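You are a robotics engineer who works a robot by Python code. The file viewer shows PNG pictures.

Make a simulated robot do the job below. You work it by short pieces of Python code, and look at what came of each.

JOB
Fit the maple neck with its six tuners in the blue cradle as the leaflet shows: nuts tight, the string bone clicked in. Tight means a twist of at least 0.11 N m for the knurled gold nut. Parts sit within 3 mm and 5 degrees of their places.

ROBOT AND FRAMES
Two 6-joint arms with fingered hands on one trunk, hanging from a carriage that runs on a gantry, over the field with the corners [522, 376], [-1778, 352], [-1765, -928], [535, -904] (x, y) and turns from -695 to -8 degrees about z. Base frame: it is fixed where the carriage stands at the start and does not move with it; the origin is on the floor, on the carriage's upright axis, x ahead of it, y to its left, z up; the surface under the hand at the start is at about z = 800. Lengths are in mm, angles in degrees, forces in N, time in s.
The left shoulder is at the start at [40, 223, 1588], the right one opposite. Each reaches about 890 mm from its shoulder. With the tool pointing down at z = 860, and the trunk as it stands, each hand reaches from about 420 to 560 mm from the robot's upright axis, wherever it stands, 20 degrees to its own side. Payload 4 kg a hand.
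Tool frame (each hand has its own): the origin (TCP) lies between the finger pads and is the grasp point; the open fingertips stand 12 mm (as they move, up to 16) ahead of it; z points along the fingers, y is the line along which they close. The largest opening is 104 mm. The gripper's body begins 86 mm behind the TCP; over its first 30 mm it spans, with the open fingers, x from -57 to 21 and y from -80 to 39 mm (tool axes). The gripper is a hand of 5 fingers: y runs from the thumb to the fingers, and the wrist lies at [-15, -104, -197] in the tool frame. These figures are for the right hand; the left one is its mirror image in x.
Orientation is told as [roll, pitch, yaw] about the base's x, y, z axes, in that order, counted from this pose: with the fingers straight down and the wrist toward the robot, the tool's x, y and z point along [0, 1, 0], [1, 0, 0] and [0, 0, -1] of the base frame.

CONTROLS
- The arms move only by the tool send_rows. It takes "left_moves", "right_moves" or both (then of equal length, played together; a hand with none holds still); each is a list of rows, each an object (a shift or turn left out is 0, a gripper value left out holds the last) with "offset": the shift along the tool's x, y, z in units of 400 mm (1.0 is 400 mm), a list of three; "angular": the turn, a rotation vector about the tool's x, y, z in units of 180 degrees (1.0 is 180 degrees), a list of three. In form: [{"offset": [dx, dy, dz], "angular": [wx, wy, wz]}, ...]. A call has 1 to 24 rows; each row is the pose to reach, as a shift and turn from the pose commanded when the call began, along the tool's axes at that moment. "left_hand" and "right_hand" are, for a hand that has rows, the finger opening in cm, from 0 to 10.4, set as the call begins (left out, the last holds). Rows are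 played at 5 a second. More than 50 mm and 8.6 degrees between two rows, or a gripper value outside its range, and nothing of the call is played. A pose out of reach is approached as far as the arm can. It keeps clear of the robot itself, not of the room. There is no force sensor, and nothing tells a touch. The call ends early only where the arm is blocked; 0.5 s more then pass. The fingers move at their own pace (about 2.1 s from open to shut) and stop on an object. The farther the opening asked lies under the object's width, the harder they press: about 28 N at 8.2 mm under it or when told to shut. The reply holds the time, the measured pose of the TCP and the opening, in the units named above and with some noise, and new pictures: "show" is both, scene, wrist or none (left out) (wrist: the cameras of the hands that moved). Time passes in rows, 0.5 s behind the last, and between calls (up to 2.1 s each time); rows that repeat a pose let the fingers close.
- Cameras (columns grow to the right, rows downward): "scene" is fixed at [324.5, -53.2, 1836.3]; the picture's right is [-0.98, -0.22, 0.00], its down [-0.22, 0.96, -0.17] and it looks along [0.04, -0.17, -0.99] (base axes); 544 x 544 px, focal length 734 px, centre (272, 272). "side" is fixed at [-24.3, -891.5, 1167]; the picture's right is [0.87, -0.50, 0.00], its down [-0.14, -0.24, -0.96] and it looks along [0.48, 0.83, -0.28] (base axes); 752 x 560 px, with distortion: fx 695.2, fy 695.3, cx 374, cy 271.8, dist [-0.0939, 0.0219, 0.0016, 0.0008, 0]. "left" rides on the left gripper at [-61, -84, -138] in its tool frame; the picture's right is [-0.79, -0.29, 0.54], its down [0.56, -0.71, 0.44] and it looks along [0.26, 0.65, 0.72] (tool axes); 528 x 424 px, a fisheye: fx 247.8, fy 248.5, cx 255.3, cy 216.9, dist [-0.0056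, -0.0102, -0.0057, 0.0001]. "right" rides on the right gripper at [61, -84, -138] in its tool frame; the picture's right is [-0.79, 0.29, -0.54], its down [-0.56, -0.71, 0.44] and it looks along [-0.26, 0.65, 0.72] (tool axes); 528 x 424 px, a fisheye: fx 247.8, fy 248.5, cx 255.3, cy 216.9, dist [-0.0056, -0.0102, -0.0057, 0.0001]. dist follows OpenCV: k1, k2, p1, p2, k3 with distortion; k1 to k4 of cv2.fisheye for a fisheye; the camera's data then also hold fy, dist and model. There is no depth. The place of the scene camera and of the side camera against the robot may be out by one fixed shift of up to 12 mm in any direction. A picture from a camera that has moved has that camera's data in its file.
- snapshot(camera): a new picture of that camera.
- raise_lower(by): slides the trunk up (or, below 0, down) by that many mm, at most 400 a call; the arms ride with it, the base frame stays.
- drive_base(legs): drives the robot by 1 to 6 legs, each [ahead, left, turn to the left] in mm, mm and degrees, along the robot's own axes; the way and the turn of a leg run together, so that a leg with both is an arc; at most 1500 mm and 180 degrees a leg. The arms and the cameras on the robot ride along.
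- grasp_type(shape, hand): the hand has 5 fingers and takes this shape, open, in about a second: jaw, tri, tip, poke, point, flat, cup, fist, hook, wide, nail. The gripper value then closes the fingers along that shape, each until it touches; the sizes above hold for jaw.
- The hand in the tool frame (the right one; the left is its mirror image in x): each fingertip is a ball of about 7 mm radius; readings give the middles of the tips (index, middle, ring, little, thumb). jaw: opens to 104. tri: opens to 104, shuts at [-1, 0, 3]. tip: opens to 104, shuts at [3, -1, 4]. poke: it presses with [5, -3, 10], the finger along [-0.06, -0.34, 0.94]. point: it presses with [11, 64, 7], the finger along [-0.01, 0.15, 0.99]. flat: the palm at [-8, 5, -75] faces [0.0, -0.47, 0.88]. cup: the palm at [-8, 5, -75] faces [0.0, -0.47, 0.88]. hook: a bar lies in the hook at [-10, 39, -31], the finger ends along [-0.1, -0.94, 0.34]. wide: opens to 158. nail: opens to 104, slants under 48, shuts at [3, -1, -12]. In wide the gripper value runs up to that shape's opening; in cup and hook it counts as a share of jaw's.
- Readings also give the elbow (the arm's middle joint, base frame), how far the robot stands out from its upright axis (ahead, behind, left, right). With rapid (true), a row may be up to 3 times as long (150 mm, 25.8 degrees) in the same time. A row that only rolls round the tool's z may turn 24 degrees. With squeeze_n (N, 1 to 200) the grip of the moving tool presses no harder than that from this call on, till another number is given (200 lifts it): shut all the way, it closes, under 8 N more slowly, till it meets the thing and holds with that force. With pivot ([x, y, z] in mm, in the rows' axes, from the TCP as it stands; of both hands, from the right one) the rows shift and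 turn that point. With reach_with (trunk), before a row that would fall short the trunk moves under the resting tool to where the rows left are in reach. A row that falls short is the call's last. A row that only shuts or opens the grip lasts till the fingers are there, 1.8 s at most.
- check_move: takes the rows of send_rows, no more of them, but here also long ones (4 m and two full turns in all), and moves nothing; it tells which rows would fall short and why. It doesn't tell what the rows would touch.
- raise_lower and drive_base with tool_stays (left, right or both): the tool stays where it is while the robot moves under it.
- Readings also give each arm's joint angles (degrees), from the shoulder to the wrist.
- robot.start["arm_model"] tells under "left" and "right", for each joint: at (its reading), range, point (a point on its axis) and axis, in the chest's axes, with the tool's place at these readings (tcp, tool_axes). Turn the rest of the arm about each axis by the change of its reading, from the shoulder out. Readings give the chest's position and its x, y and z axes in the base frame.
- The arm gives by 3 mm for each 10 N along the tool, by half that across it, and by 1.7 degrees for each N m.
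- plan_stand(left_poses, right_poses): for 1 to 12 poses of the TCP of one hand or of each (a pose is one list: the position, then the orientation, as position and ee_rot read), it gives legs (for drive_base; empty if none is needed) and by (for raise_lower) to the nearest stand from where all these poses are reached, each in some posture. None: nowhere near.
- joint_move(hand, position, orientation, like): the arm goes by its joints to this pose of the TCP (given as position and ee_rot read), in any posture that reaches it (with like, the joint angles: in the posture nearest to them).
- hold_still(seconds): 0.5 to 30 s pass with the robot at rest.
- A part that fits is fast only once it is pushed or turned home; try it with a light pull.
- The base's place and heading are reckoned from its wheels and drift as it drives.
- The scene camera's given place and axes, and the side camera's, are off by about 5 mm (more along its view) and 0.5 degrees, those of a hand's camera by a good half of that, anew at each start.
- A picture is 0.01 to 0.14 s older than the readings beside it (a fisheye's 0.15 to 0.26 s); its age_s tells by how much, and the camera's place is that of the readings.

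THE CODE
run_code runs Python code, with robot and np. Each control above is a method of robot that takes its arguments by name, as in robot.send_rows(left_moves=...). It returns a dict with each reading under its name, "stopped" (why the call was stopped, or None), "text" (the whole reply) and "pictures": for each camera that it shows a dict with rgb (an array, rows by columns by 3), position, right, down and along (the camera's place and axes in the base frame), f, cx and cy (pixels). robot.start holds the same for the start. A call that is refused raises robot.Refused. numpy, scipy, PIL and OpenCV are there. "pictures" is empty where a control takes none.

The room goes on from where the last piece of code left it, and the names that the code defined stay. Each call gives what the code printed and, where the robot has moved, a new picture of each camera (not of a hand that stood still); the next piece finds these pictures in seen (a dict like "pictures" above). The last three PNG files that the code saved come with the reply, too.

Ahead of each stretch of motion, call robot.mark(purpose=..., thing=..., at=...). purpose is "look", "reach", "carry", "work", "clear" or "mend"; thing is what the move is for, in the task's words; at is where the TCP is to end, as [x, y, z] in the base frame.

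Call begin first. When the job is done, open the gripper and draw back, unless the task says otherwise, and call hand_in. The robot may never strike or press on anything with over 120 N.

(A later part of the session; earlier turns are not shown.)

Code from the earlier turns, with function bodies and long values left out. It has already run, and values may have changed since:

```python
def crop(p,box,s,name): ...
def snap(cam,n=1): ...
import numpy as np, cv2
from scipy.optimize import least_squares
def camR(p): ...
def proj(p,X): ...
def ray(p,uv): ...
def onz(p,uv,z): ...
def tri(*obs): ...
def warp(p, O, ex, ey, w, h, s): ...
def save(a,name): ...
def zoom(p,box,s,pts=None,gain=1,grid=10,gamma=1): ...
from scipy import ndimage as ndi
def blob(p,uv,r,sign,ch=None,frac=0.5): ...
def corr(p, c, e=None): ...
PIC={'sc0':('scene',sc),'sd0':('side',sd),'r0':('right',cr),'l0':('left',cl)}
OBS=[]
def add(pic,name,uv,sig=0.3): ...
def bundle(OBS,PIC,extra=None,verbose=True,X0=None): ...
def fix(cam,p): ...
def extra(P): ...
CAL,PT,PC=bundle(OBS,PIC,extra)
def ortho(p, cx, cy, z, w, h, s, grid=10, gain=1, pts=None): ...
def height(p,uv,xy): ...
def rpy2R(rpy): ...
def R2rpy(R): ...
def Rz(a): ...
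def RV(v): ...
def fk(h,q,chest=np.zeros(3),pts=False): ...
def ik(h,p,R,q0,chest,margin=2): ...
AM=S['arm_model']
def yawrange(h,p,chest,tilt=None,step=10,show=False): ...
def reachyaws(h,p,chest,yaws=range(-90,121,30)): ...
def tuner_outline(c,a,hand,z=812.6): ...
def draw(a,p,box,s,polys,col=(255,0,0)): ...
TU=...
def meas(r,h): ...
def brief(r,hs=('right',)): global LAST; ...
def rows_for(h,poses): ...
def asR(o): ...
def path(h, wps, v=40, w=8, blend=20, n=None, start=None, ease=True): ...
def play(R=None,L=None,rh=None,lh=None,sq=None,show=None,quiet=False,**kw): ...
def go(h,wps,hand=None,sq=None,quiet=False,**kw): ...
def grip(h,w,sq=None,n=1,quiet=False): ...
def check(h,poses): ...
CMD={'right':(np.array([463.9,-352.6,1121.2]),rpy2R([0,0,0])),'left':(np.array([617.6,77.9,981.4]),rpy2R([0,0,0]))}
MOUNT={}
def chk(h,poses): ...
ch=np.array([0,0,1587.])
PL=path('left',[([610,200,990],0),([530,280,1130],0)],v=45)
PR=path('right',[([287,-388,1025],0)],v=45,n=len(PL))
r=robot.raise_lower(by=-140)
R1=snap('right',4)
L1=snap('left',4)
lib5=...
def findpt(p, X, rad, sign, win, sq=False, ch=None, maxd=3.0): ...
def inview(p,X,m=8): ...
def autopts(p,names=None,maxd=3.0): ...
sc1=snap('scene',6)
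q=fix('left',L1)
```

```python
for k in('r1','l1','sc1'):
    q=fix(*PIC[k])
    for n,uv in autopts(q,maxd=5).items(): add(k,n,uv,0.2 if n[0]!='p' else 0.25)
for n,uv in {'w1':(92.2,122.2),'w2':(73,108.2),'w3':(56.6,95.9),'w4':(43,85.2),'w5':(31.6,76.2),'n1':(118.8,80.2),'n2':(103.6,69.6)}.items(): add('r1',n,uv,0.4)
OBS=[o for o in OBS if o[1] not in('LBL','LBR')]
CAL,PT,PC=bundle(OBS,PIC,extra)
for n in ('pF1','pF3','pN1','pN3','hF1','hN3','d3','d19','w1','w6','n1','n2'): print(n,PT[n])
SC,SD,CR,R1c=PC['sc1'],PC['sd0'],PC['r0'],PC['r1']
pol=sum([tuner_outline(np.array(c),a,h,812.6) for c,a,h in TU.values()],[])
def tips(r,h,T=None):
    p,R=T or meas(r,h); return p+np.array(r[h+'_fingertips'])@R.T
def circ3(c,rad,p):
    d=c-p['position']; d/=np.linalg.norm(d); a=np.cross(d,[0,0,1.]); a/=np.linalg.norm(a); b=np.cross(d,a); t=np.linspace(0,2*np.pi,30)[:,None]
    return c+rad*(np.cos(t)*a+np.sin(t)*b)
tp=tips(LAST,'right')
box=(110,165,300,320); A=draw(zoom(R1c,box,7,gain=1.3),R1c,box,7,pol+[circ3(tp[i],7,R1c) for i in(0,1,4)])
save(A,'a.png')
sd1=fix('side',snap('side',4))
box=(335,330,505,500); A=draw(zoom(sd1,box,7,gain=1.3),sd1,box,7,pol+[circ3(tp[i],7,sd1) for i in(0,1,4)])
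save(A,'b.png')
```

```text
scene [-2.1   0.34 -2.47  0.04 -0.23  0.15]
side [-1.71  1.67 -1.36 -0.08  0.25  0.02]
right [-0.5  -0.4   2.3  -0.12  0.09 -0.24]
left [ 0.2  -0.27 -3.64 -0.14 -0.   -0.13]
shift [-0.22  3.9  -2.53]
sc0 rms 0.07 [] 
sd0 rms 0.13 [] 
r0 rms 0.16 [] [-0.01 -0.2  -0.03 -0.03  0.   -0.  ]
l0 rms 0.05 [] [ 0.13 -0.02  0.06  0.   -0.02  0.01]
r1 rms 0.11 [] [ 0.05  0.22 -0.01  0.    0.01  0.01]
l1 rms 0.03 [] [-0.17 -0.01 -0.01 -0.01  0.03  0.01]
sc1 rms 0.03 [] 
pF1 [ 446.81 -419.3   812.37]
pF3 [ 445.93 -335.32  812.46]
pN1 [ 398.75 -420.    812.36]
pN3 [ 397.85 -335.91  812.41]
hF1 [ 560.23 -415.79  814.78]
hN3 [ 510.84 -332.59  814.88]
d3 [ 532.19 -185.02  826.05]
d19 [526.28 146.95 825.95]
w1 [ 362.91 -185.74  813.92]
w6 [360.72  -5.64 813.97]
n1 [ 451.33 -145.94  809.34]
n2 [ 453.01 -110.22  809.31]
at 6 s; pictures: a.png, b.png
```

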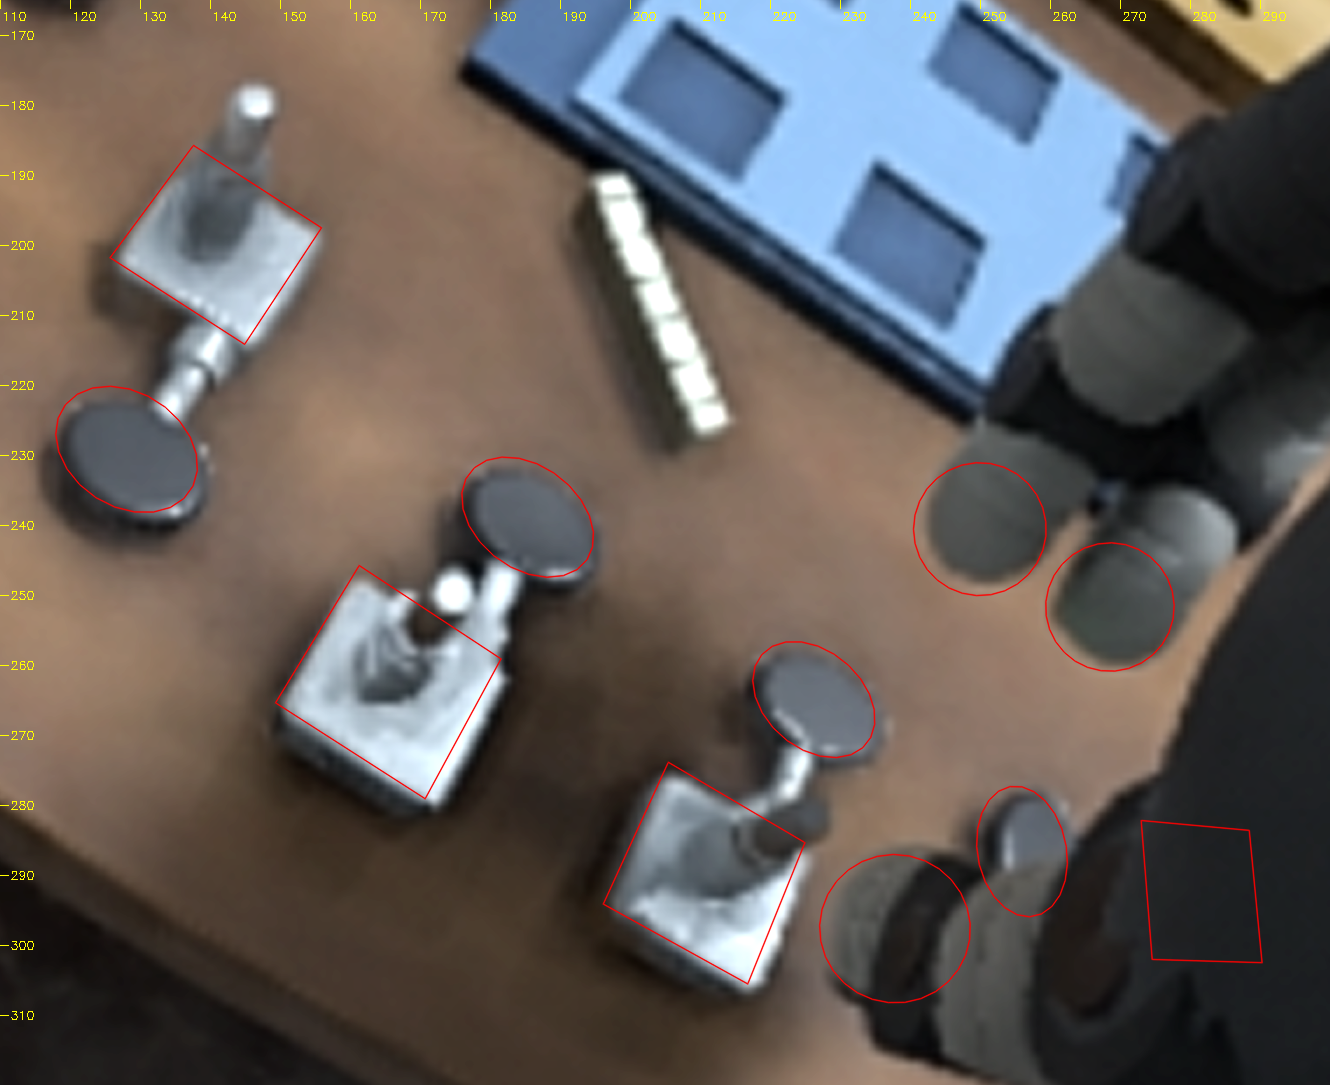

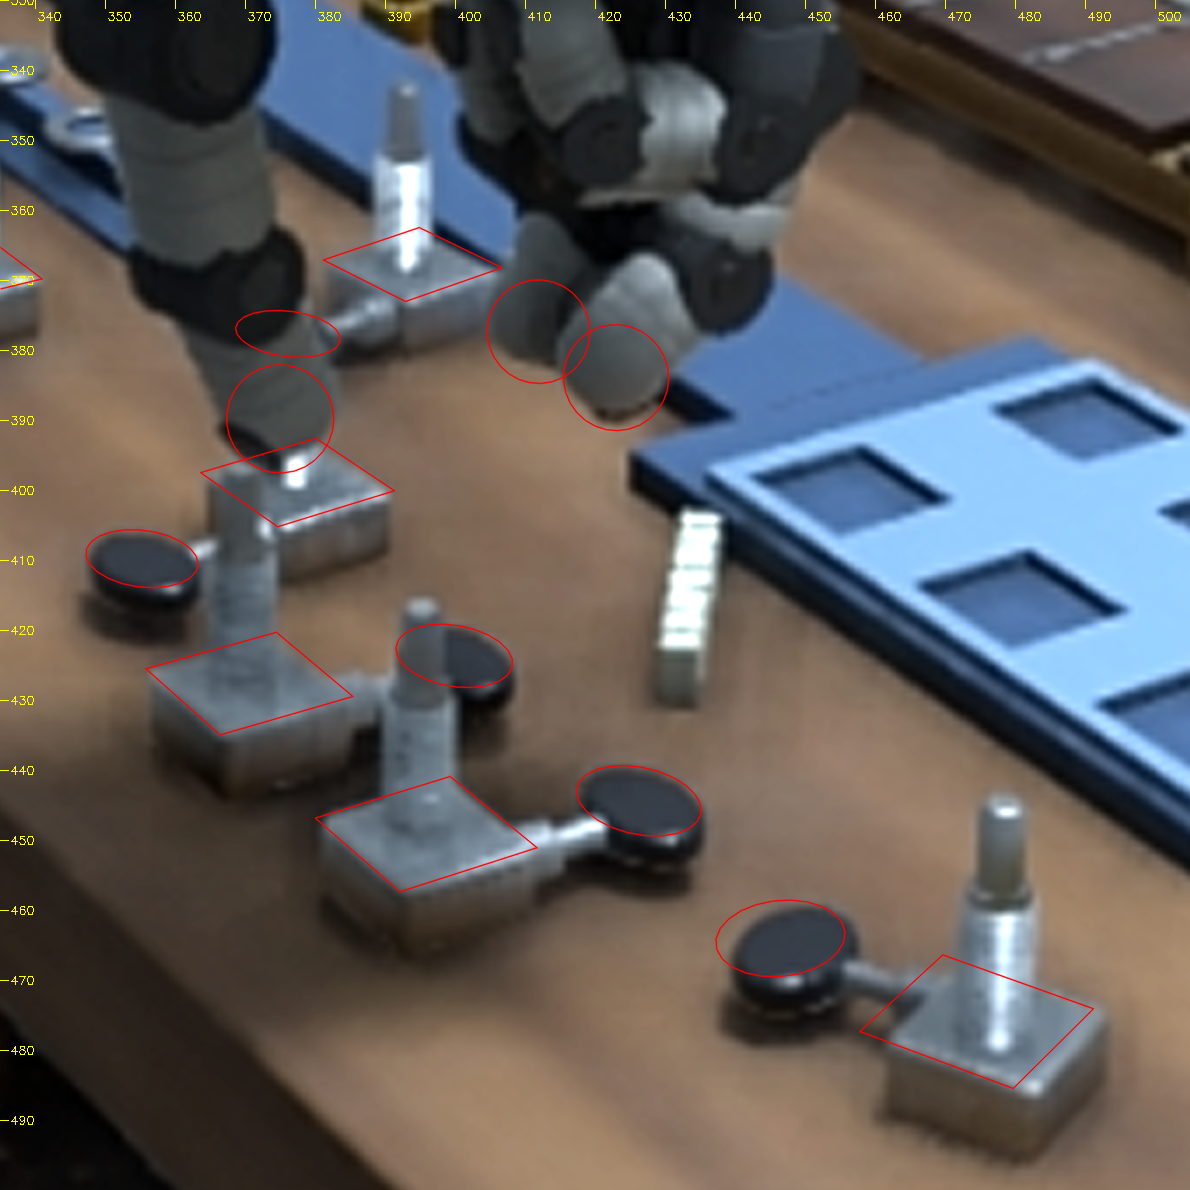

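```python
lib6=r'''
from scipy.spatial import ConvexHull
_t=np.linspace(0,2*np.pi,32,endpoint=False)
def cyl(r,z0,z1,c=(0,0),ry=None,ch=0):
    ry=ry or r; L=[(z0,ch),(z0+ch,0),(z1-ch,0),(z1,ch)] if ch else [(z0,0),(z1,0)]
    return np.vstack([np.c_[c[0]+(r-d)*np.cos(_t),c[1]+(ry-d)*np.sin(_t),np.full(len(_t),z)] for z,d in L])
def boxp(a,b,z0,z1,ch=0,c=(0,0)):
    P=[]
    for sx in(-1,1):
        for sy in(-1,1):
            for z,sz in((z0,1),(z1,-1)):
                if ch: P+=[[c[0]+sx*a,c[1]+sy*(b-ch),z+sz*ch],[c[0]+sx*(a-ch),c[1]+sy*b,z+sz*ch],[c[0]+sx*(a-ch),c[1]+sy*(b-ch),z]]
                else: P.append([c[0]+sx*a,c[1]+sy*b,z])
    return np.array(P,float)
TS=dict(a=11.,h=10.,rt=4.9,zt=31.5,rp=3.,zp=45.,kx=32.3,ky=5.,ka=8.,kb=10.,k0=2.,k1=8.)
def tuner(hand,T=None):
    T=T or TS; s=-1 if hand=='R' else 1; zc=(T['k0']+T['k1'])/2
    stem=np.vstack([np.c_[np.full(32,x),s*T['ky']+2.2*np.cos(_t),zc+2.2*np.sin(_t)] for x in(10,26)])
    st2=np.vstack([np.c_[np.full(32,x),s*T['ky']+3.6*np.cos(_t),zc+3.6*np.sin(_t)] for x in(10,17)])
    return [boxp(T['a'],T['a'],0,T['h'],0.6),cyl(T['rt'],T['h'],T['zt']),cyl(T['rp'],T['zt'],T['zp'],ch=0.8),cyl(T['ka'],T['k0'],T['k1'],(T['kx'],s*T['ky']),T['kb'],1.2),stem,st2]
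def place(parts,t,R): return [P@R.T+t for P in parts]
def contour(p,parts,occ=(),step=1.5,use=None):
    UV=[proj(p,P) for P in parts]; Hs=[ConvexHull(u) for u in UV]; Ho=[ConvexHull(proj(p,P)) for P in occ]; out=[]
    for i,(u,H) in enumerate(zip(UV,Hs)):
        if use is not None and i not in use: continue
        v=H.vertices; acc=0
        for a,b in zip(v,np.roll(v,-1)):
            d=u[b]-u[a]; L=np.linalg.norm(d)
            if L<1e-6: continue
            n=np.array([d[1],-d[0]])/L
            while acc<L:
                f=acc/L; q=u[a]+d*f; acc+=step
                if any((G.equations[:,:2]@q+G.equations[:,2]).max()<1.0 for j,G in enumerate(Hs) if j!=i): continue
                if any((G.equations[:,:2]@q+G.equations[:,2]).max()<2.0 for G in Ho): continue
                out.append((i,a,b,f,q,n))
            acc-=L
    return out
def edges(p,Q,N,r):
    s=np.arange(-r-1,r+1.01,0.25); T=np.c_[-N[:,1],N[:,0]]; img=p.setdefault('sq',np.sqrt(p['rgb'].astype(np.float32))*16); pr=0
    for o in(-0.7,0,0.7):
        uv=(Q[:,None]+s[None,:,None]*N[:,None]+o*T[:,None]).astype(np.float32)
        pr=pr+cv2.remap(img,uv[...,0],uv[...,1],cv2.INTER_CUBIC)/3
    g=pr[:,4:]-pr[:,:-4]; gm=g.mean(2,keepdims=True); g=np.sqrt(((g-gm)**2).sum(2)*4+gm[...,0]**2); ss=s[2:-2]
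    pk=np.zeros_like(g,bool); pk[:,1:-1]=(g[:,1:-1]>=g[:,:-2])&(g[:,1:-1]>g[:,2:])
    sc_=np.where(pk,np.sqrt(g)*np.exp(-(ss/r)**2*0.8),0); j=np.clip(sc_.argmax(1),1,len(ss)-2); i=np.arange(len(j))
    y0,y1,y2=g[i,j-1],g[i,j],g[i,j+1]; off=np.clip(0.5*(y0-y2)/(y0-2*y1+y2-1e-9),-1,1)
    return ss[j]+off*0.25,np.clip((y1-3)/12,0,1)*(sc_.max(1)>0)
def fitmodel(model,x0,views,prior,rs=(3,2,1.5,1.2),use=None):
    # model(x) gives convex parts; views: [(picture, occluders)]
    x=np.array(x0,float); x0=x.copy(); prior=np.array(prior,float)
    for r in rs:
        parts=model(x); D=[]
        for p,occ in views:
            C=contour(p,parts,occ,use=use)
            if len(C)<3: continue
            Q=np.array([c[4] for c in C]); N=np.array([c[5] for c in C]); d,w=edges(p,Q,N,r)
            off=np.cumsum([0]+[len(P) for P in parts])
            D.append((p,np.array([off[c[0]]+c[1] for c in C]),np.array([off[c[0]]+c[2] for c in C]),np.array([c[3] for c in C])[:,None],Q+N*d[:,None],N,w))
        def res(x):
            V=np.vstack(model(x)); o=[]
            for p,a,b,f,Qe,N,w in D:
                u=proj(p,V); e=((u[a]*(1-f)+u[b]*f-Qe)*N).sum(1)/0.5
                o.append(w*np.sign(e)*np.sqrt(np.log1p(e*e)))
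            return np.concatenate(o+[(x-x0)/prior])
        s=least_squares(res,x,diff_step=None,x_scale=prior,max_nfev=25); x=s.x
    sd_=np.sqrt(np.diag(np.linalg.inv(s.jac.T@s.jac)))
    return x,sd_,float(np.sqrt(np.mean(s.fun**2)))
def show(p,parts,s=8,pad=12,gain=1.2,extra=(),occ=(),size=None,gamma=1):
    uv=proj(p,np.vstack(parts)); c=(uv.min(0)+uv.max(0))/2; hw=size/2 if size else (uv.max(0)-uv.min(0)).max()/2+pad
    box=(c[0]-hw,c[1]-hw,c[0]-hw+2*hw+1e-6,c[1]-hw+2*hw+1e-6); a=zoom(p,box,s,grid=0,gain=gain,gamma=gamma)
    for c_ in contour(p,parts,occ,step=1.0): cv2.circle(a,tuple(np.round((c_[4]-box[:2])*s).astype(int).tolist()),1,(255,0,0),-1)
    return draw(a,p,box,s,extra,(0,255,0))
def hcat(L):
    h=max(a.shape[0] for a in L); return np.hstack([np.pad(a,((0,h-a.shape[0]),(0,2),(0,0))) for a in L])
def vcat(L):
    w=max(a.shape[1] for a in L); return np.vstack([np.pad(a,((0,2),(0,w-a.shape[1]),(0,0))) for a in L])
'''
open('lib.py','a').write(lib6); exec(lib6)
ZT=801.8
tp_={k:np.r_[np.array(c)+[-0.5,-1.2],a] for k,(c,a,h) in TU.items()}
def tparts(k,x=None,T=None,z=None):
    x=tp_[k] if x is None else x
    return place(tuner(TU[k][2],T),np.r_[x[:2],ZT if z is None else z],Rz(x[2]))
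keys=list(TS)
for it in range(2):
    for k in TU:
        occ=sum([tparts(j) for j in TU if j!=k],[])
        V=[(PC['sc0'],occ),(SD,occ),(CR,occ)]+([(R1c,occ)] if k!='T1' else [])
        tp_[k],s_,e=fitmodel(lambda x:tparts(k,x),tp_[k],V,[2,2,5],use=[0,1,2,3]); print(k,tp_[k],s_,round(e,2))
    ks=['T2','T3','T4']
    m=lambda x:sum([tparts(k,T=dict(zip(keys,x[1:])),z=x[0]) for k in ks],[])
    x,s_,e=fitmodel(m,[ZT]+[TS[k] for k in keys],[(SD,[]),(CR,[]),(R1c,[])],[1]*13,use=[0,1,2,3,6,7,8,9,12,13,14,15])
    ZT=x[0]; TS.update(dict(zip(keys,x[1:]))); print(ZT,{k:round(float(v),2) for k,v in TS.items()})
save(vcat([hcat([show(R1c,tparts(k),5,size=80) for k in('T2','T3','T4')]),hcat([show(SD,tparts(k),5,size=80) for k in('T1','T2','T6')])]),'a.png')
```

```text
T1 [ 322.76 -467.97  112.76] [0.11 0.11 0.37] 0.74
T2 [ 285.31 -391.61    0.86] [0.08 0.1  0.27] 0.68
T3 [ 284.8  -343.45    0.94] [0.08 0.11 0.26] 0.73
T4 [ 323.14 -291.    184.52] [0.09 0.09 0.23] 0.73
T5 [ 381.86 -227.77  193.42] [0.1  0.12 0.33] 0.86
T6 [ 312.86 -192.33   93.82] [0.12 0.12 0.33] 0.89
801.7331344430143 {'a': 11.01, 'h': 11.43, 'rt': 3.72, 'zt': 31.7, 'rp': 2.1, 'zp': 45.54, 'kx': 32.1, 'ky': 5.09, 'ka': 7.68, 'kb': 10.12, 'k0': 3.41, 'k1': 9.58}
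T1 [ 323.37 -467.7   114.33] [0.12 0.1  0.34] 0.75
T2 [ 285.3  -391.54    1.25] [0.07 0.09 0.25] 0.56
T3 [ 284.67 -343.39    1.13] [0.07 0.1  0.25] 0.66
T4 [ 322.82 -291.15  184.43] [0.08 0.08 0.22] 0.63
T5 [ 382.06 -229.75  189.91] [0.09 0.11 0.31] 0.7
T6 [ 312.52 -192.59   93.22] [0.1  0.1  0.29] 0.71
801.6263216729893 {'a': 10.97, 'h': 11.76, 'rt': 3.83, 'zt': 31.32, 'rp': 2.28, 'zp': 45.55, 'kx': 31.89, 'ky': 5.6, 'ka': 7.67, 'kb': 10.65, 'k0': 4.72, 'k1': 9.79}
at 6 s; pictures: a.png
```

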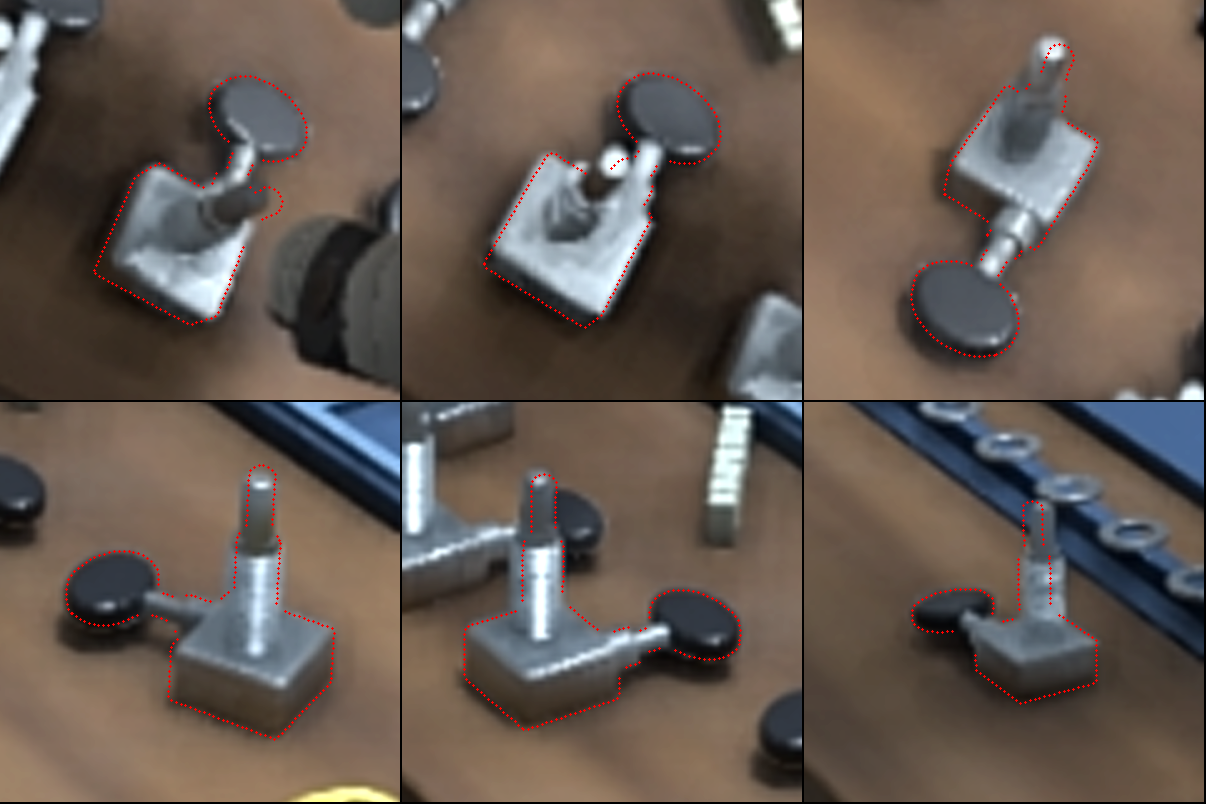

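```python
TS=dict(a=11.,b=11.,h=11.5,px=0.,py=1.,rt=4.8,zt=31.5,rp=3.,zp=44.5,kx=32.,ky=5.3,ka=7.7,kb=10.3,k0=4.,k1=9.7)
def tuner(hand,T=None):
    # origin: the middle of the body's underside; x toward the key
    T=T or TS; s=-1 if hand=='R' else 1; zc=(T['k0']+T['k1'])/2; c=(T['px'],-s*T['py'])
    stem=np.vstack([np.c_[np.full(32,x),s*T['ky']+2.2*np.cos(_t),zc+2.2*np.sin(_t)] for x in(10,26)])
    st2=np.vstack([np.c_[np.full(32,x),s*T['ky']+3.6*np.cos(_t),zc+3.6*np.sin(_t)] for x in(10,17)])
    return [boxp(T['a'],T['b'],0,T['h'],0.6),cyl(T['rt'],T['h'],T['zt'],c),cyl(T['rp'],T['zt'],T['zp'],c,ch=0.8),cyl(T['ka'],T['k0'],T['k1'],(T['kx'],s*T['ky']),T['kb'],1.2),stem,st2]
keys=list(TS); pri=[1]+[0.03 if k in('rt','rp') else 1 for k in keys]
for it in range(2):
    ks=['T2','T3','T4','T6']
    m=lambda x:sum([tparts(k,T=dict(zip(keys,x[1:])),z=x[0]) for k in ks],[])
    x,s_,e=fitmodel(m,[ZT]+[TS[k] for k in keys],[(SD,[]),(CR,[]),(R1c,[]),(PC['sc0'],[])],pri,rs=(1.5,1.2,1),use=[i for i in range(24) if i%6<4])
    ZT=x[0]; TS.update(dict(zip(keys,x[1:]))); print(ZT,{k:round(float(v),2) for k,v in TS.items()})
    for k in TU:
        occ=sum([tparts(j) for j in TU if j!=k],[])
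        V=[(PC['sc0'],occ),(SD,occ),(CR,occ)]+([(R1c,occ)] if k!='T1' else [])
        tp_[k],s_,e=fitmodel(lambda x:tparts(k,x),tp_[k],V,[2,2,5],rs=(2,1.5,1.2),use=[0,1,2,3]); print(k,tp_[k],s_,round(e,2))
save(vcat([hcat([show(R1c,tparts(k),5,size=80) for k in('T2','T3','T4')]),hcat([show(SD,tparts(k),5,size=80) for k in('T1','T2','T6')]),hcat([show(R1c,tparts(k),5,size=80) for k in('T5','T6')]+[show(SC,tparts('T5'),8,size=50)])]),'a.png')
```

```text
801.63076132156 {'a': 10.59, 'b': 11.24, 'h': 11.81, 'px': -0.27, 'py': 2.12, 'rt': 4.83, 'zt': 31.29, 'rp': 2.99, 'zp': 44.77, 'kx': 32.01, 'ky': 5.22, 'ka': 7.79, 'kb': 10.26, 'k0': 3.86, 'k1': 9.7}
T1 [ 323.65 -467.77  114.48] [0.1  0.09 0.3 ] 0.62
T2 [ 285.25 -391.42    1.15] [0.07 0.08 0.24] 0.57
T3 [ 284.63 -343.4     1.17] [0.07 0.08 0.24] 0.64
T4 [ 322.82 -291.23  184.53] [0.07 0.07 0.22] 0.57
T5 [ 382.01 -229.86  189.71] [0.09 0.1  0.29] 0.68
T6 [ 312.31 -192.7    92.72] [0.09 0.09 0.27] 0.63
801.6544838369264 {'a': 10.55, 'b': 11.25, 'h': 11.88, 'px': -0.24, 'py': 2.2, 'rt': 4.85, 'zt': 31.39, 'rp': 2.98, 'zp': 44.74, 'kx': 32.03, 'ky': 5.31, 'ka': 7.81, 'kb': 10.38, 'k0': 3.96, 'k1': 9.68}
T1 [ 323.64 -467.82  114.83] [0.1  0.09 0.3 ] 0.62
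T2 [ 285.24 -391.41    1.15] [0.07 0.08 0.24] 0.55
T3 [ 284.6  -343.36    1.2 ] [0.07 0.08 0.24] 0.63
T4 [ 322.84 -291.27  184.58] [0.07 0.07 0.21] 0.57
T5 [ 381.98 -229.93  189.16] [0.09 0.1  0.29] 0.68
T6 [ 312.24 -192.79   92.58] [0.09 0.09 0.27] 0.62
at 6 s; pictures: a.png
```

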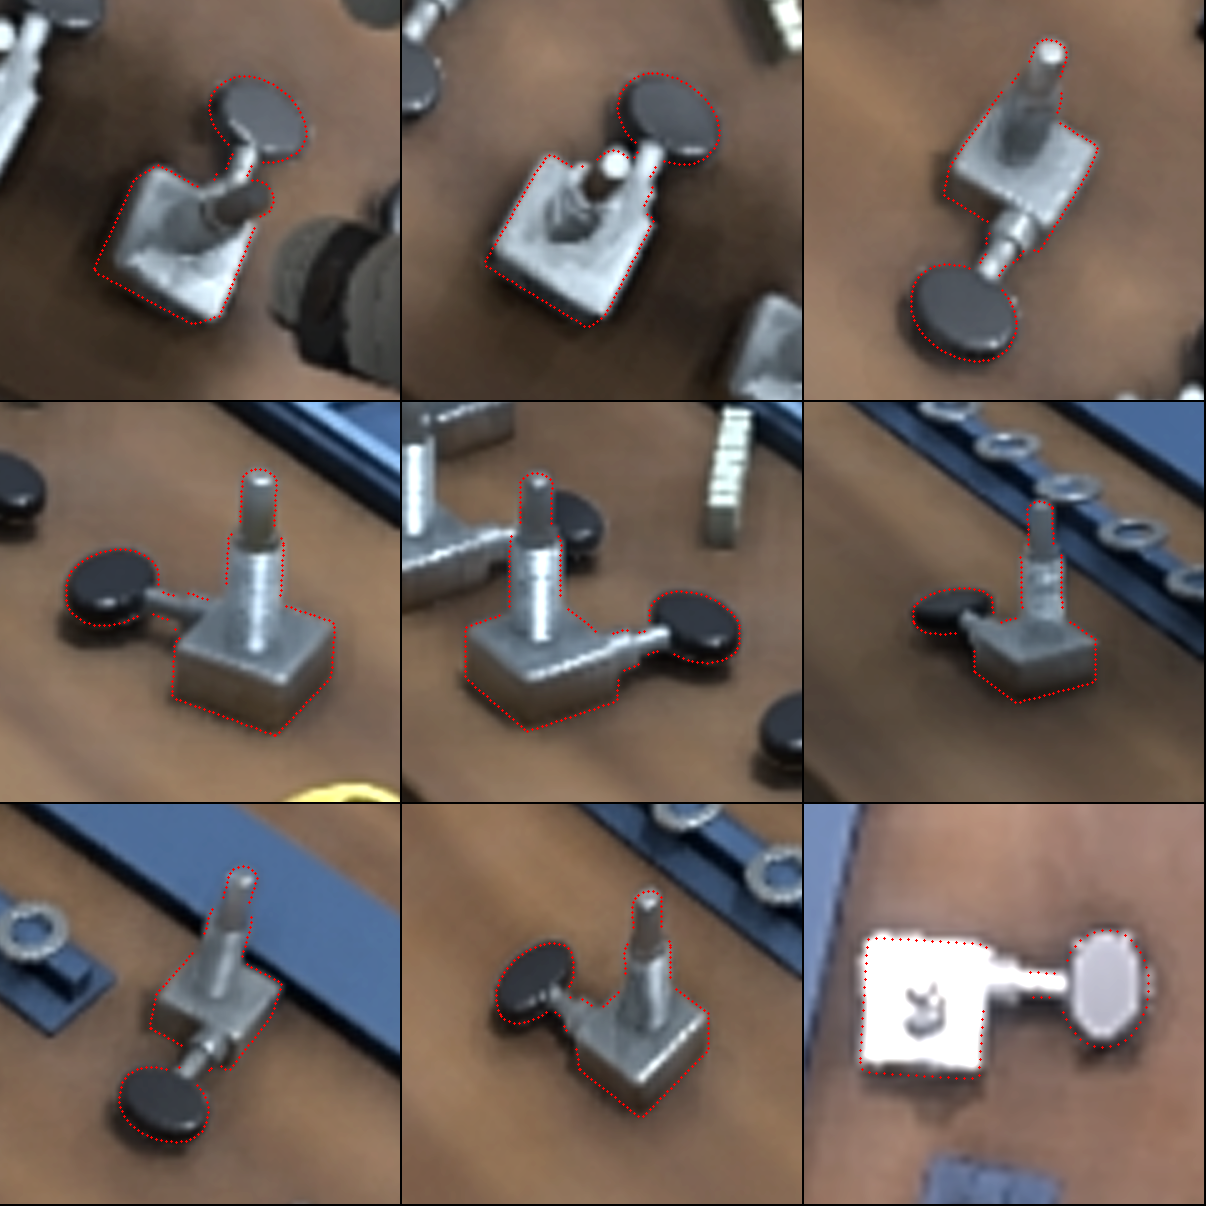

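```python
CMD['right']=(CMD['right'][0]+[-0.9,-0.8,-1.4],CMD['right'][1]); CMD['left']=(CMD['left'][0]+[1.1,0.7,3.4],CMD['left'][1])
def postxy(k,x=None):
    x=tp_[k] if x is None else x; s=-1 if TU[k][2]=='R' else 1
    return x[:2]+Rz(x[2])[:2,:2]@[TS['px'],-s*TS['py']]
GOFF=np.array([-1.5,1.0,3.8])
def gpose(k,yaw): return np.r_[postxy(k),ZT+23]-rpy2R([0,0,yaw])@GOFF
g=gpose('T2',0); print(g)
robot.mark(purpose='reach',thing='tuner',at=g.tolist())
r=go('right',[(g+[0,0,30],0,25),(g,0,15)])
def fingers(r,h,T=None,grow=0):
    # rough convex bodies of the fingers, to mask them
    p,R=T or meas(r,h); F=np.array(r[h+'_fingertips']); out=[]; m=1 if h=='right' else -1
    sp=np.array([[np.cos(a)*np.cos(b),np.sin(a)*np.cos(b),np.sin(b)] for a in _t[::3] for b in(-1.2,-.6,0,.6,1.2)])
    for i in range(5):
        if F[i][2]<-35: continue
        up=F[i]+([0,-9,-22] if i==4 else [0,12,-20])
        out.append(np.vstack([F[i]+sp*(7+grow),up+sp*(9+grow)])@R.T+p)
        if i==4: out.append(np.vstack([up+sp*(10+grow),np.array([0,-35,-75])+sp*22])@R.T+p)
    return out
Ra=fix('right',snap('right',3)); Sa=fix('side',snap('side',3))
tp=tips(r,'right')
save(hcat([show(q,tparts('T2'),6,size=110,extra=[circ3(tp[i],7,q) for i in(0,1,4)],gamma=0.8) for q in(Ra,Sa)]),'a.png')
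print(r['right_fingertips'])
```

```text
[ 283.96 -387.72  828.45]
t 6.9 stopped None chest [0.2, -0.4, 1447.2]
  right [ 284.8 -387.7  828.6] [0.0, -0.1, 0.0] w 30.4 | meas-cmd [0.84 0.02 0.15] [ 0.  -0.1  0. ] q [-32.0, 22.0, 0.0, 101.2, 14.9, -31.7, 7.9]
[[7.0, 21.8, 4.2], [-10.4, 22.8, 4.1], [-25.3, -6.3, -55.0], [-42.1, -10.0, -61.6], [0.4, -22.7, 3.5]]
at 7 s; pictures: scene, right, side, a.png
```

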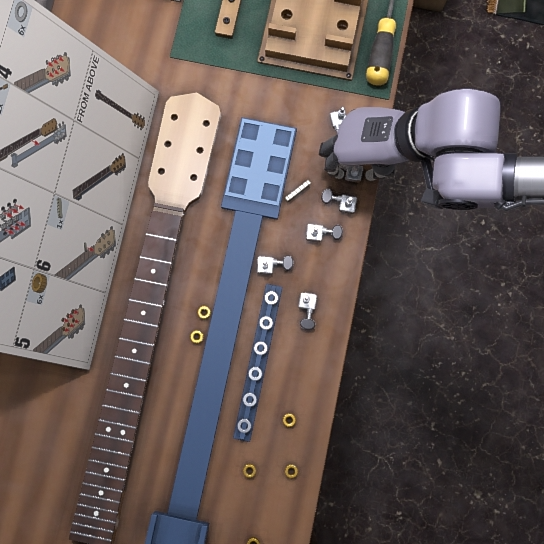

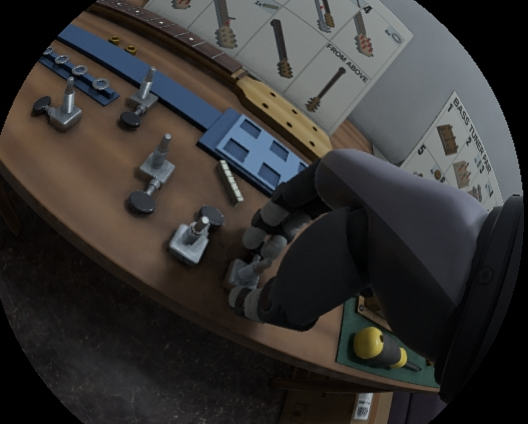

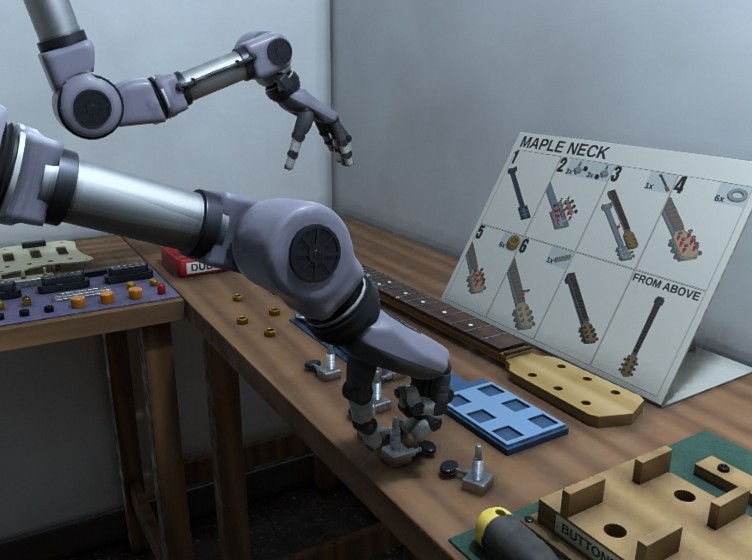

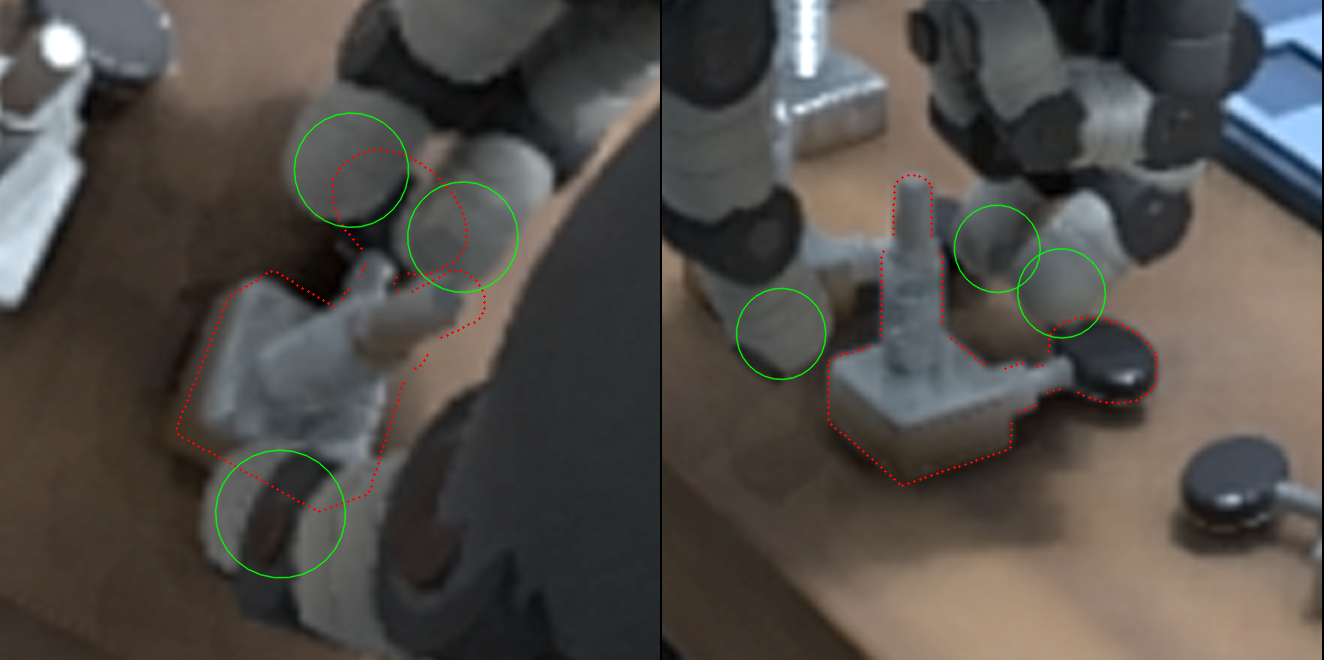

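```python
Ra0=snap('right',4); p,R=meas(r,'right'); print(R.T@(Ra0['position']-p),(camR(Ra0)@R).ravel()*100)
MT={'right':(np.array([61.,-84,-138]),None),'left':(np.array([-61.,-84,-138]),None)}
Mr=np.array([[-78.9,28.95,-54.18],[-55.85,-70.6,43.55],[-25.6,64.62,71.88]])/100
Ml=np.array([[-78.88,-29.1,54.16],[55.95,-70.5,43.6],[25.5,64.68,71.87]])/100
for h,M,t in(('right',Mr,[60.9,-83.6,-138]),('left',Ml,[-60.9,-83.6,-138])):
    U,_,Vt=np.linalg.svd(M); MT[h]=(np.array(t),U@Vt)
lib7=r'''
def at(h,p,T):
    q=dict(p); q['position']=T[0]+T[1]@MT[h][0]; q['right'],q['down'],q['along']=MT[h][1]@T[1].T; return q
def pose_of_pic(h,p):
    R=camR(p).T@MT[h][1]; return p['position']-R@MT[h][0],R
def best(h,r,p=None,wc=1.0):
    L=[(meas(r,h),1.),(CMD[h],wc)]+([(pose_of_pic(h,p),1.)] if p is not None else [])
    w=np.array([l[1] for l in L]); w/=w.sum()
    U,_,Vt=np.linalg.svd(sum(a*l[0][1] for a,l in zip(w,L)))
    return sum(a*l[0][0] for a,l in zip(w,L)),U@Vt
def handpic(h,n=3,wc=1.0):
    p=snap(h,n); p.pop('all'); T=best(h,LAST,p,wc); q=fix(h,at(h,p,T)); q['T']=T; q['raw']=p; q['h']=h; return q
def pnp(q,names=None,sig=0.2,pts=None,verbose=True):
    # refine the hand's pose from known points; gives the corrected picture
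    h=q['h']; o=pts or autopts(q,names,maxd=4); T=q['T']
    if len(o)<2:
        print('pnp: too few',list(o)); return q
    X=np.array([PT[n] for n in o]); uv=np.array(list(o.values()))
    TT=lambda x:(T[0]+x[:3],RV(x[3:])@T[1])
    f=lambda x:np.r_[((proj(fix(h,at(h,q['raw'],TT(x))),X)-uv)/sig).ravel(),x[:3]/0.5,x[3:]/0.06]
    s=least_squares(f,np.zeros(6),loss='soft_l1',f_scale=2); T2=TT(s.x)
    if verbose: print('pnp',list(o),s.x,'rms %.2f'%(np.sqrt(np.mean(s.fun[:-6]**2))*sig),'tcp-cmd',T2[0]-CMD[h][0])
    q2=fix(h,at(h,q['raw'],T2)); q2['T']=T2; q2['raw']=q['raw']; q2['h']=h; return q2
'''
open('lib.py','a').write(lib7); exec(lib7)
print(pose_of_pic('right',Ra0)[0],meas(r,'right')[0],CMD['right'][0], fk('right',r['right_joint angles'],np.array([0,0,1447.2]))[0])
q=handpic('right'); q2=pnp(q)
x,s_,e=fitmodel(lambda x:tparts('T2',x),tp_['T2'],[(q2,fingers(r,'right',q2['T']))],[2,2,1],use=[0,1,2]); print(x-tp_['T2'],s_)
tp=tips(r,'right',q2['T'])
save(hcat([show(q2,tparts(k),6,size=110,extra=[circ3(tp[i],7,q2) for i in(0,1,4)],gamma=0.8) for k in('T2','T3')]),'a.png')
```

```text
[  62.1   -84.26 -136.55] [-78.94  29.04 -54.08 -55.82 -70.63  43.54 -25.55  64.56  71.97]
[ 284.02 -386.37  827.01] [ 284.8 -387.7  828.6] [ 283.96 -387.72  828.45] [ 284.57 -387.33  828.56]
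pnp ['d3', 'd5', 'd7', 'hF1', 'hF2', 'hF3', 'hN1', 'hN2', 'hN3', 'pF2', 'pF3', 'pN2', 'pN3'] [ 0.38  0.06  0.67 -0.   -0.06 -0.06] rms 0.25 tcp-cmd [0.68 0.51 0.24]
[0.06 0.21 0.25] [0.17 0.11 0.76]
at 7 s; pictures: a.png
```

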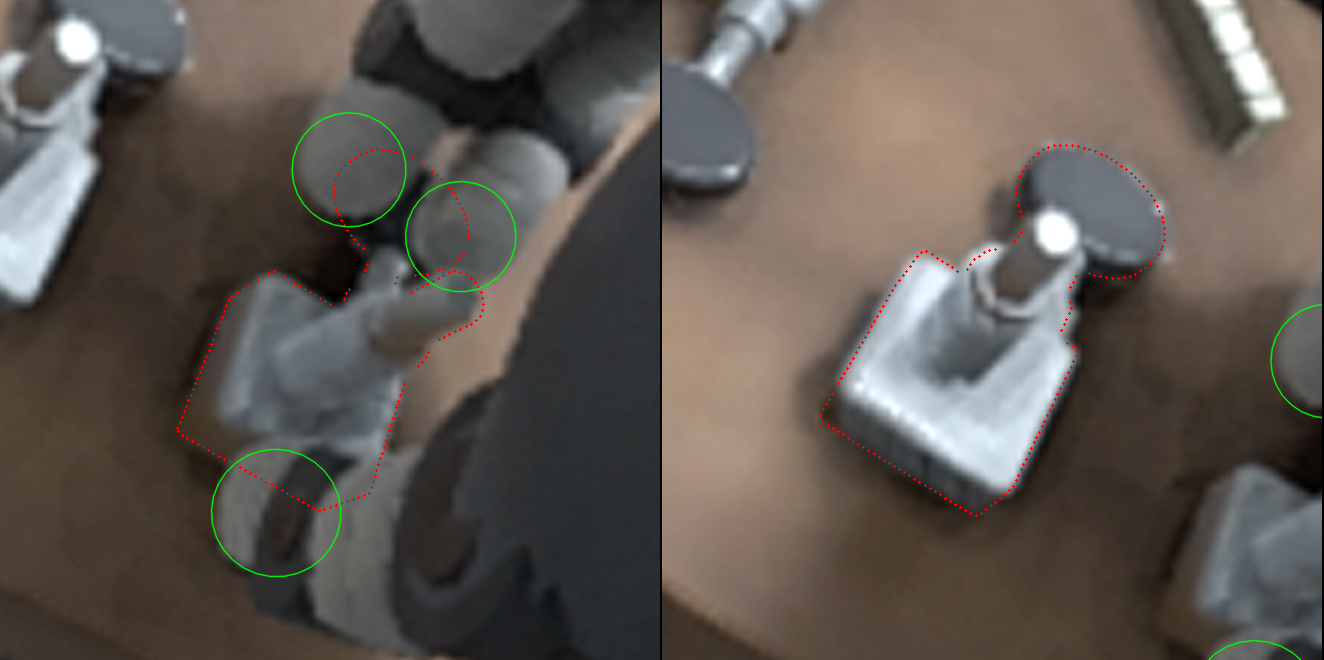

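```python
CMD['right']=(CMD['right'][0]+[0.6,0.35,0.15],CMD['right'][1])
r=grip('right',0,sq=10); print(r['right_fingertips'])
def inhand(k,q,side=None,x0=None,t0=None,R0_=None,pri=(2,2,1.5,3,3,6),use=(0,1,2,3),occ=()):
    hand=TU[k][2]
    m=lambda x:place(tuner(hand),t0+x[:3]+R0_@[0,0,23]-RV(x[3:])@R0_@[0,0,23],RV(x[3:])@R0_)
    F=fingers(LAST,'right',q['T'])+list(occ)
    V=[(q,F)]+[(s,F) for s in (side or [])]
    x,s_,e=fitmodel(m,np.zeros(6),V,pri,use=list(use))
    R=RV(x[3:])@R0_; t=t0+x[:3]+R0_@[0,0,23]-R@[0,0,23]
    print('fit',x,s_,round(e,2)); return t,R,m(x),F
q=pnp(handpic('right')); Sa=fix('side',snap('side',3))
t,R,parts,F=inhand('T2',q,[Sa],t0=np.r_[tp_['T2'][:2],ZT],R0_=Rz(tp_['T2'][2]))
save(hcat([show(v,parts,6,size=110,occ=F,gamma=0.8) for v in(q,Sa)]),'a.png')
```

```text
t 9.0 stopped None chest [0.2, -0.4, 1447.2]
  right [ 284.7 -387.6  828.7] [0.0, -0.1, 0.0] w 1.0 | meas-cmd [ 0.14 -0.23  0.1 ] [ 0.  -0.1  0. ] q [-32.0, 22.0, 0.0, 101.3, 14.8, -31.7, 8.0]
[[6.0, 2.4, 3.6], [-9.6, 6.0, 5.0], [-25.4, -7.2, -61.4], [-41.8, -10.4, -66.5], [0.5, -9.6, 3.1]]
pnp ['d3', 'd5', 'hF1', 'hF2', 'hF3', 'hN1', 'hN2', 'hN3', 'pF2', 'pF3', 'pN2', 'pN3'] [-0.17 -0.37 -0.55 -0.02 -0.01 -0.06] rms 0.09 tcp-cmd [-0.34 -0.1  -1.01]
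fit [-1.7  -0.45  0.22 -3.59  1.28 -2.63] [0.2  0.35 0.19 1.1  0.43 0.7 ] 0.52
at 9 s; pictures: scene, right, side, a.png
```

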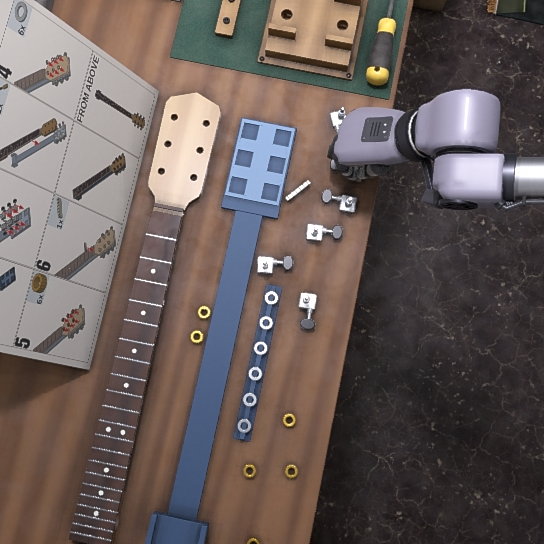

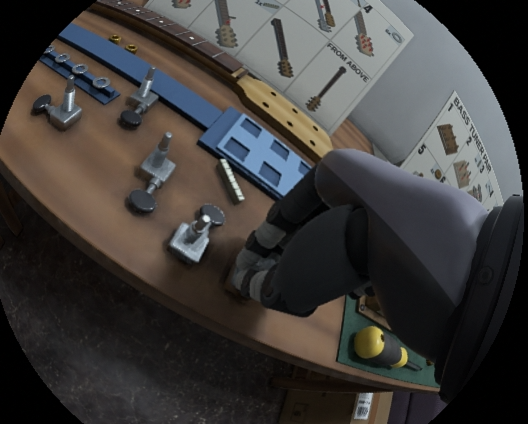

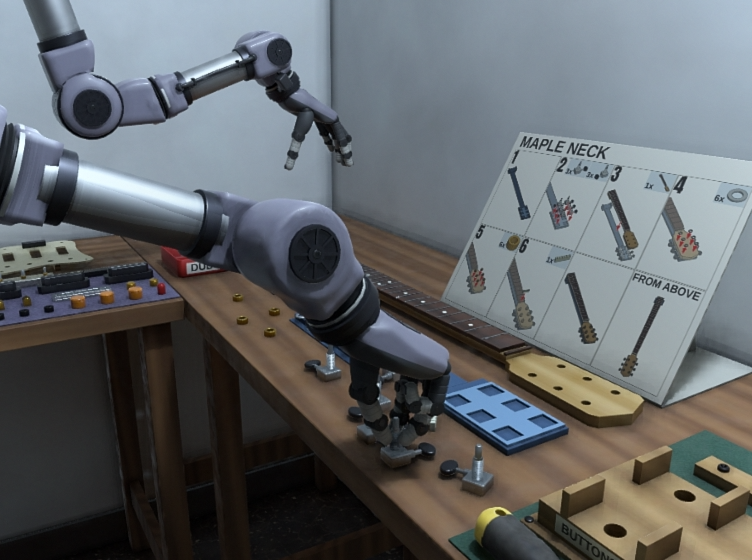

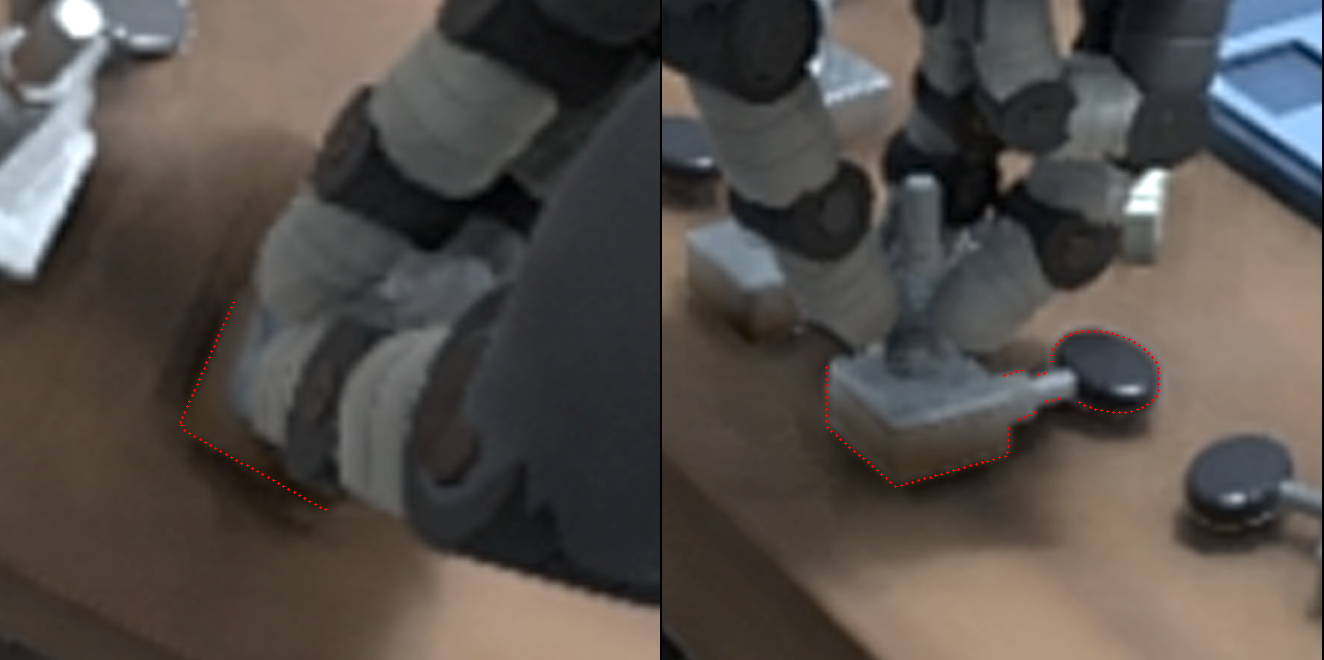

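```python
ZP=812.4; ZF=809.4
CA=np.degrees(np.arctan2(-(PT['pF3'][0]+PT['pN3'][0]-PT['pF1'][0]-PT['pN1'][0]),PT['pF3'][1]+PT['pN3'][1]-PT['pF1'][1]-PT['pN1'][1])); print('cradle angle',CA)
save(ortho(R1c,422,-355,ZP,100,90,10,gain=1.1),'b.png')
def rel(T,t,R): return T[1].T@(t-T[0]),T[1].T@R
def tcp_for(G,t,R):
    Rt=R@G[1].T; return t-Rt@G[0],Rt
G=rel(CMD['right'],t,R); print(G[0])
def pocket(n,dz): return np.r_[PT[n][:2],ZF+dz],Rz(CA+(0 if n[1]=='F' else 180))
Tg=tcp_for(G,*pocket('pF1',8)); print(Tg[0],R2rpy(Tg[1]))
robot.mark(purpose='carry',thing='tuner',at=tcp_for(G,*pocket('pF1',0))[0].tolist())
p0=CMD['right'][0]
r=go('right',[(p0+[0,0,30],CMD['right'][1],20),(Tg[0]+[0,0,18],Tg[1],40),(Tg[0],Tg[1],15)]); print(r['right_fingertips'])
q=pnp(handpic('right')); Sa=fix('side',snap('side',3)); Sc=fix('scene',snap('scene',3))
t,R,parts,F=inhand('T2',q,[Sa],t0=pocket('pF1',8)[0],R0_=pocket('pF1',8)[1])
def pk_outline(n,a=11.6,b=12.2): return np.array([[a,b,0],[-a,b,0],[-a,-b,0],[a,-b,0],[a,b,0]])@Rz(CA).T+PT[n]
save(hcat([show(v,parts,5,size=85,occ=F,gamma=0.8,extra=[pk_outline('pF1')]) for v in(q,Sa,Sc)]),'a.png')
```

```text
cradle angle 0.6072516932607199
[-5.92 -1.56 26.68]
[ 447.58 -415.02  844.43] [ 3.56 -1.36  2.05]
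t 11.0 stopped None chest [0.1, -0.3, 1447.2]
  right [ 448.5 -416.8  844.3] [3.4, -1.3, 2.2] w 0.5 | meas-cmd [ 0.92 -1.78 -0.13] [-0.16  0.06  0.15] q [-4.3, 23.4, 0.0, 83.5, 32.2, -42.1, -8.0]
[[5.5, 2.1, 3.6], [-9.6, 6.0, 5.0], [-27.1, -4.3, -65.7], [-42.4, -7.7, -69.8], [-0.7, -9.0, 2.6]]
pnp ['d3', 'd5', 'hF1', 'hF2', 'hF3', 'hN1', 'hN2', 'hN3', 'pF3', 'pN1', 'pN3'] [ 0.24 -0.    1.22 -0.02  0.    0.02] rms 0.34 tcp-cmd [ 0.66 -0.86  1.06]
fit [ 1.46 -2.14 -0.11  5.04  3.03 -2.11] [0.17 0.35 0.16 1.07 0.34 0.5 ] 0.59
at 11 s; pictures: scene, right, side, b.png, a.png
```

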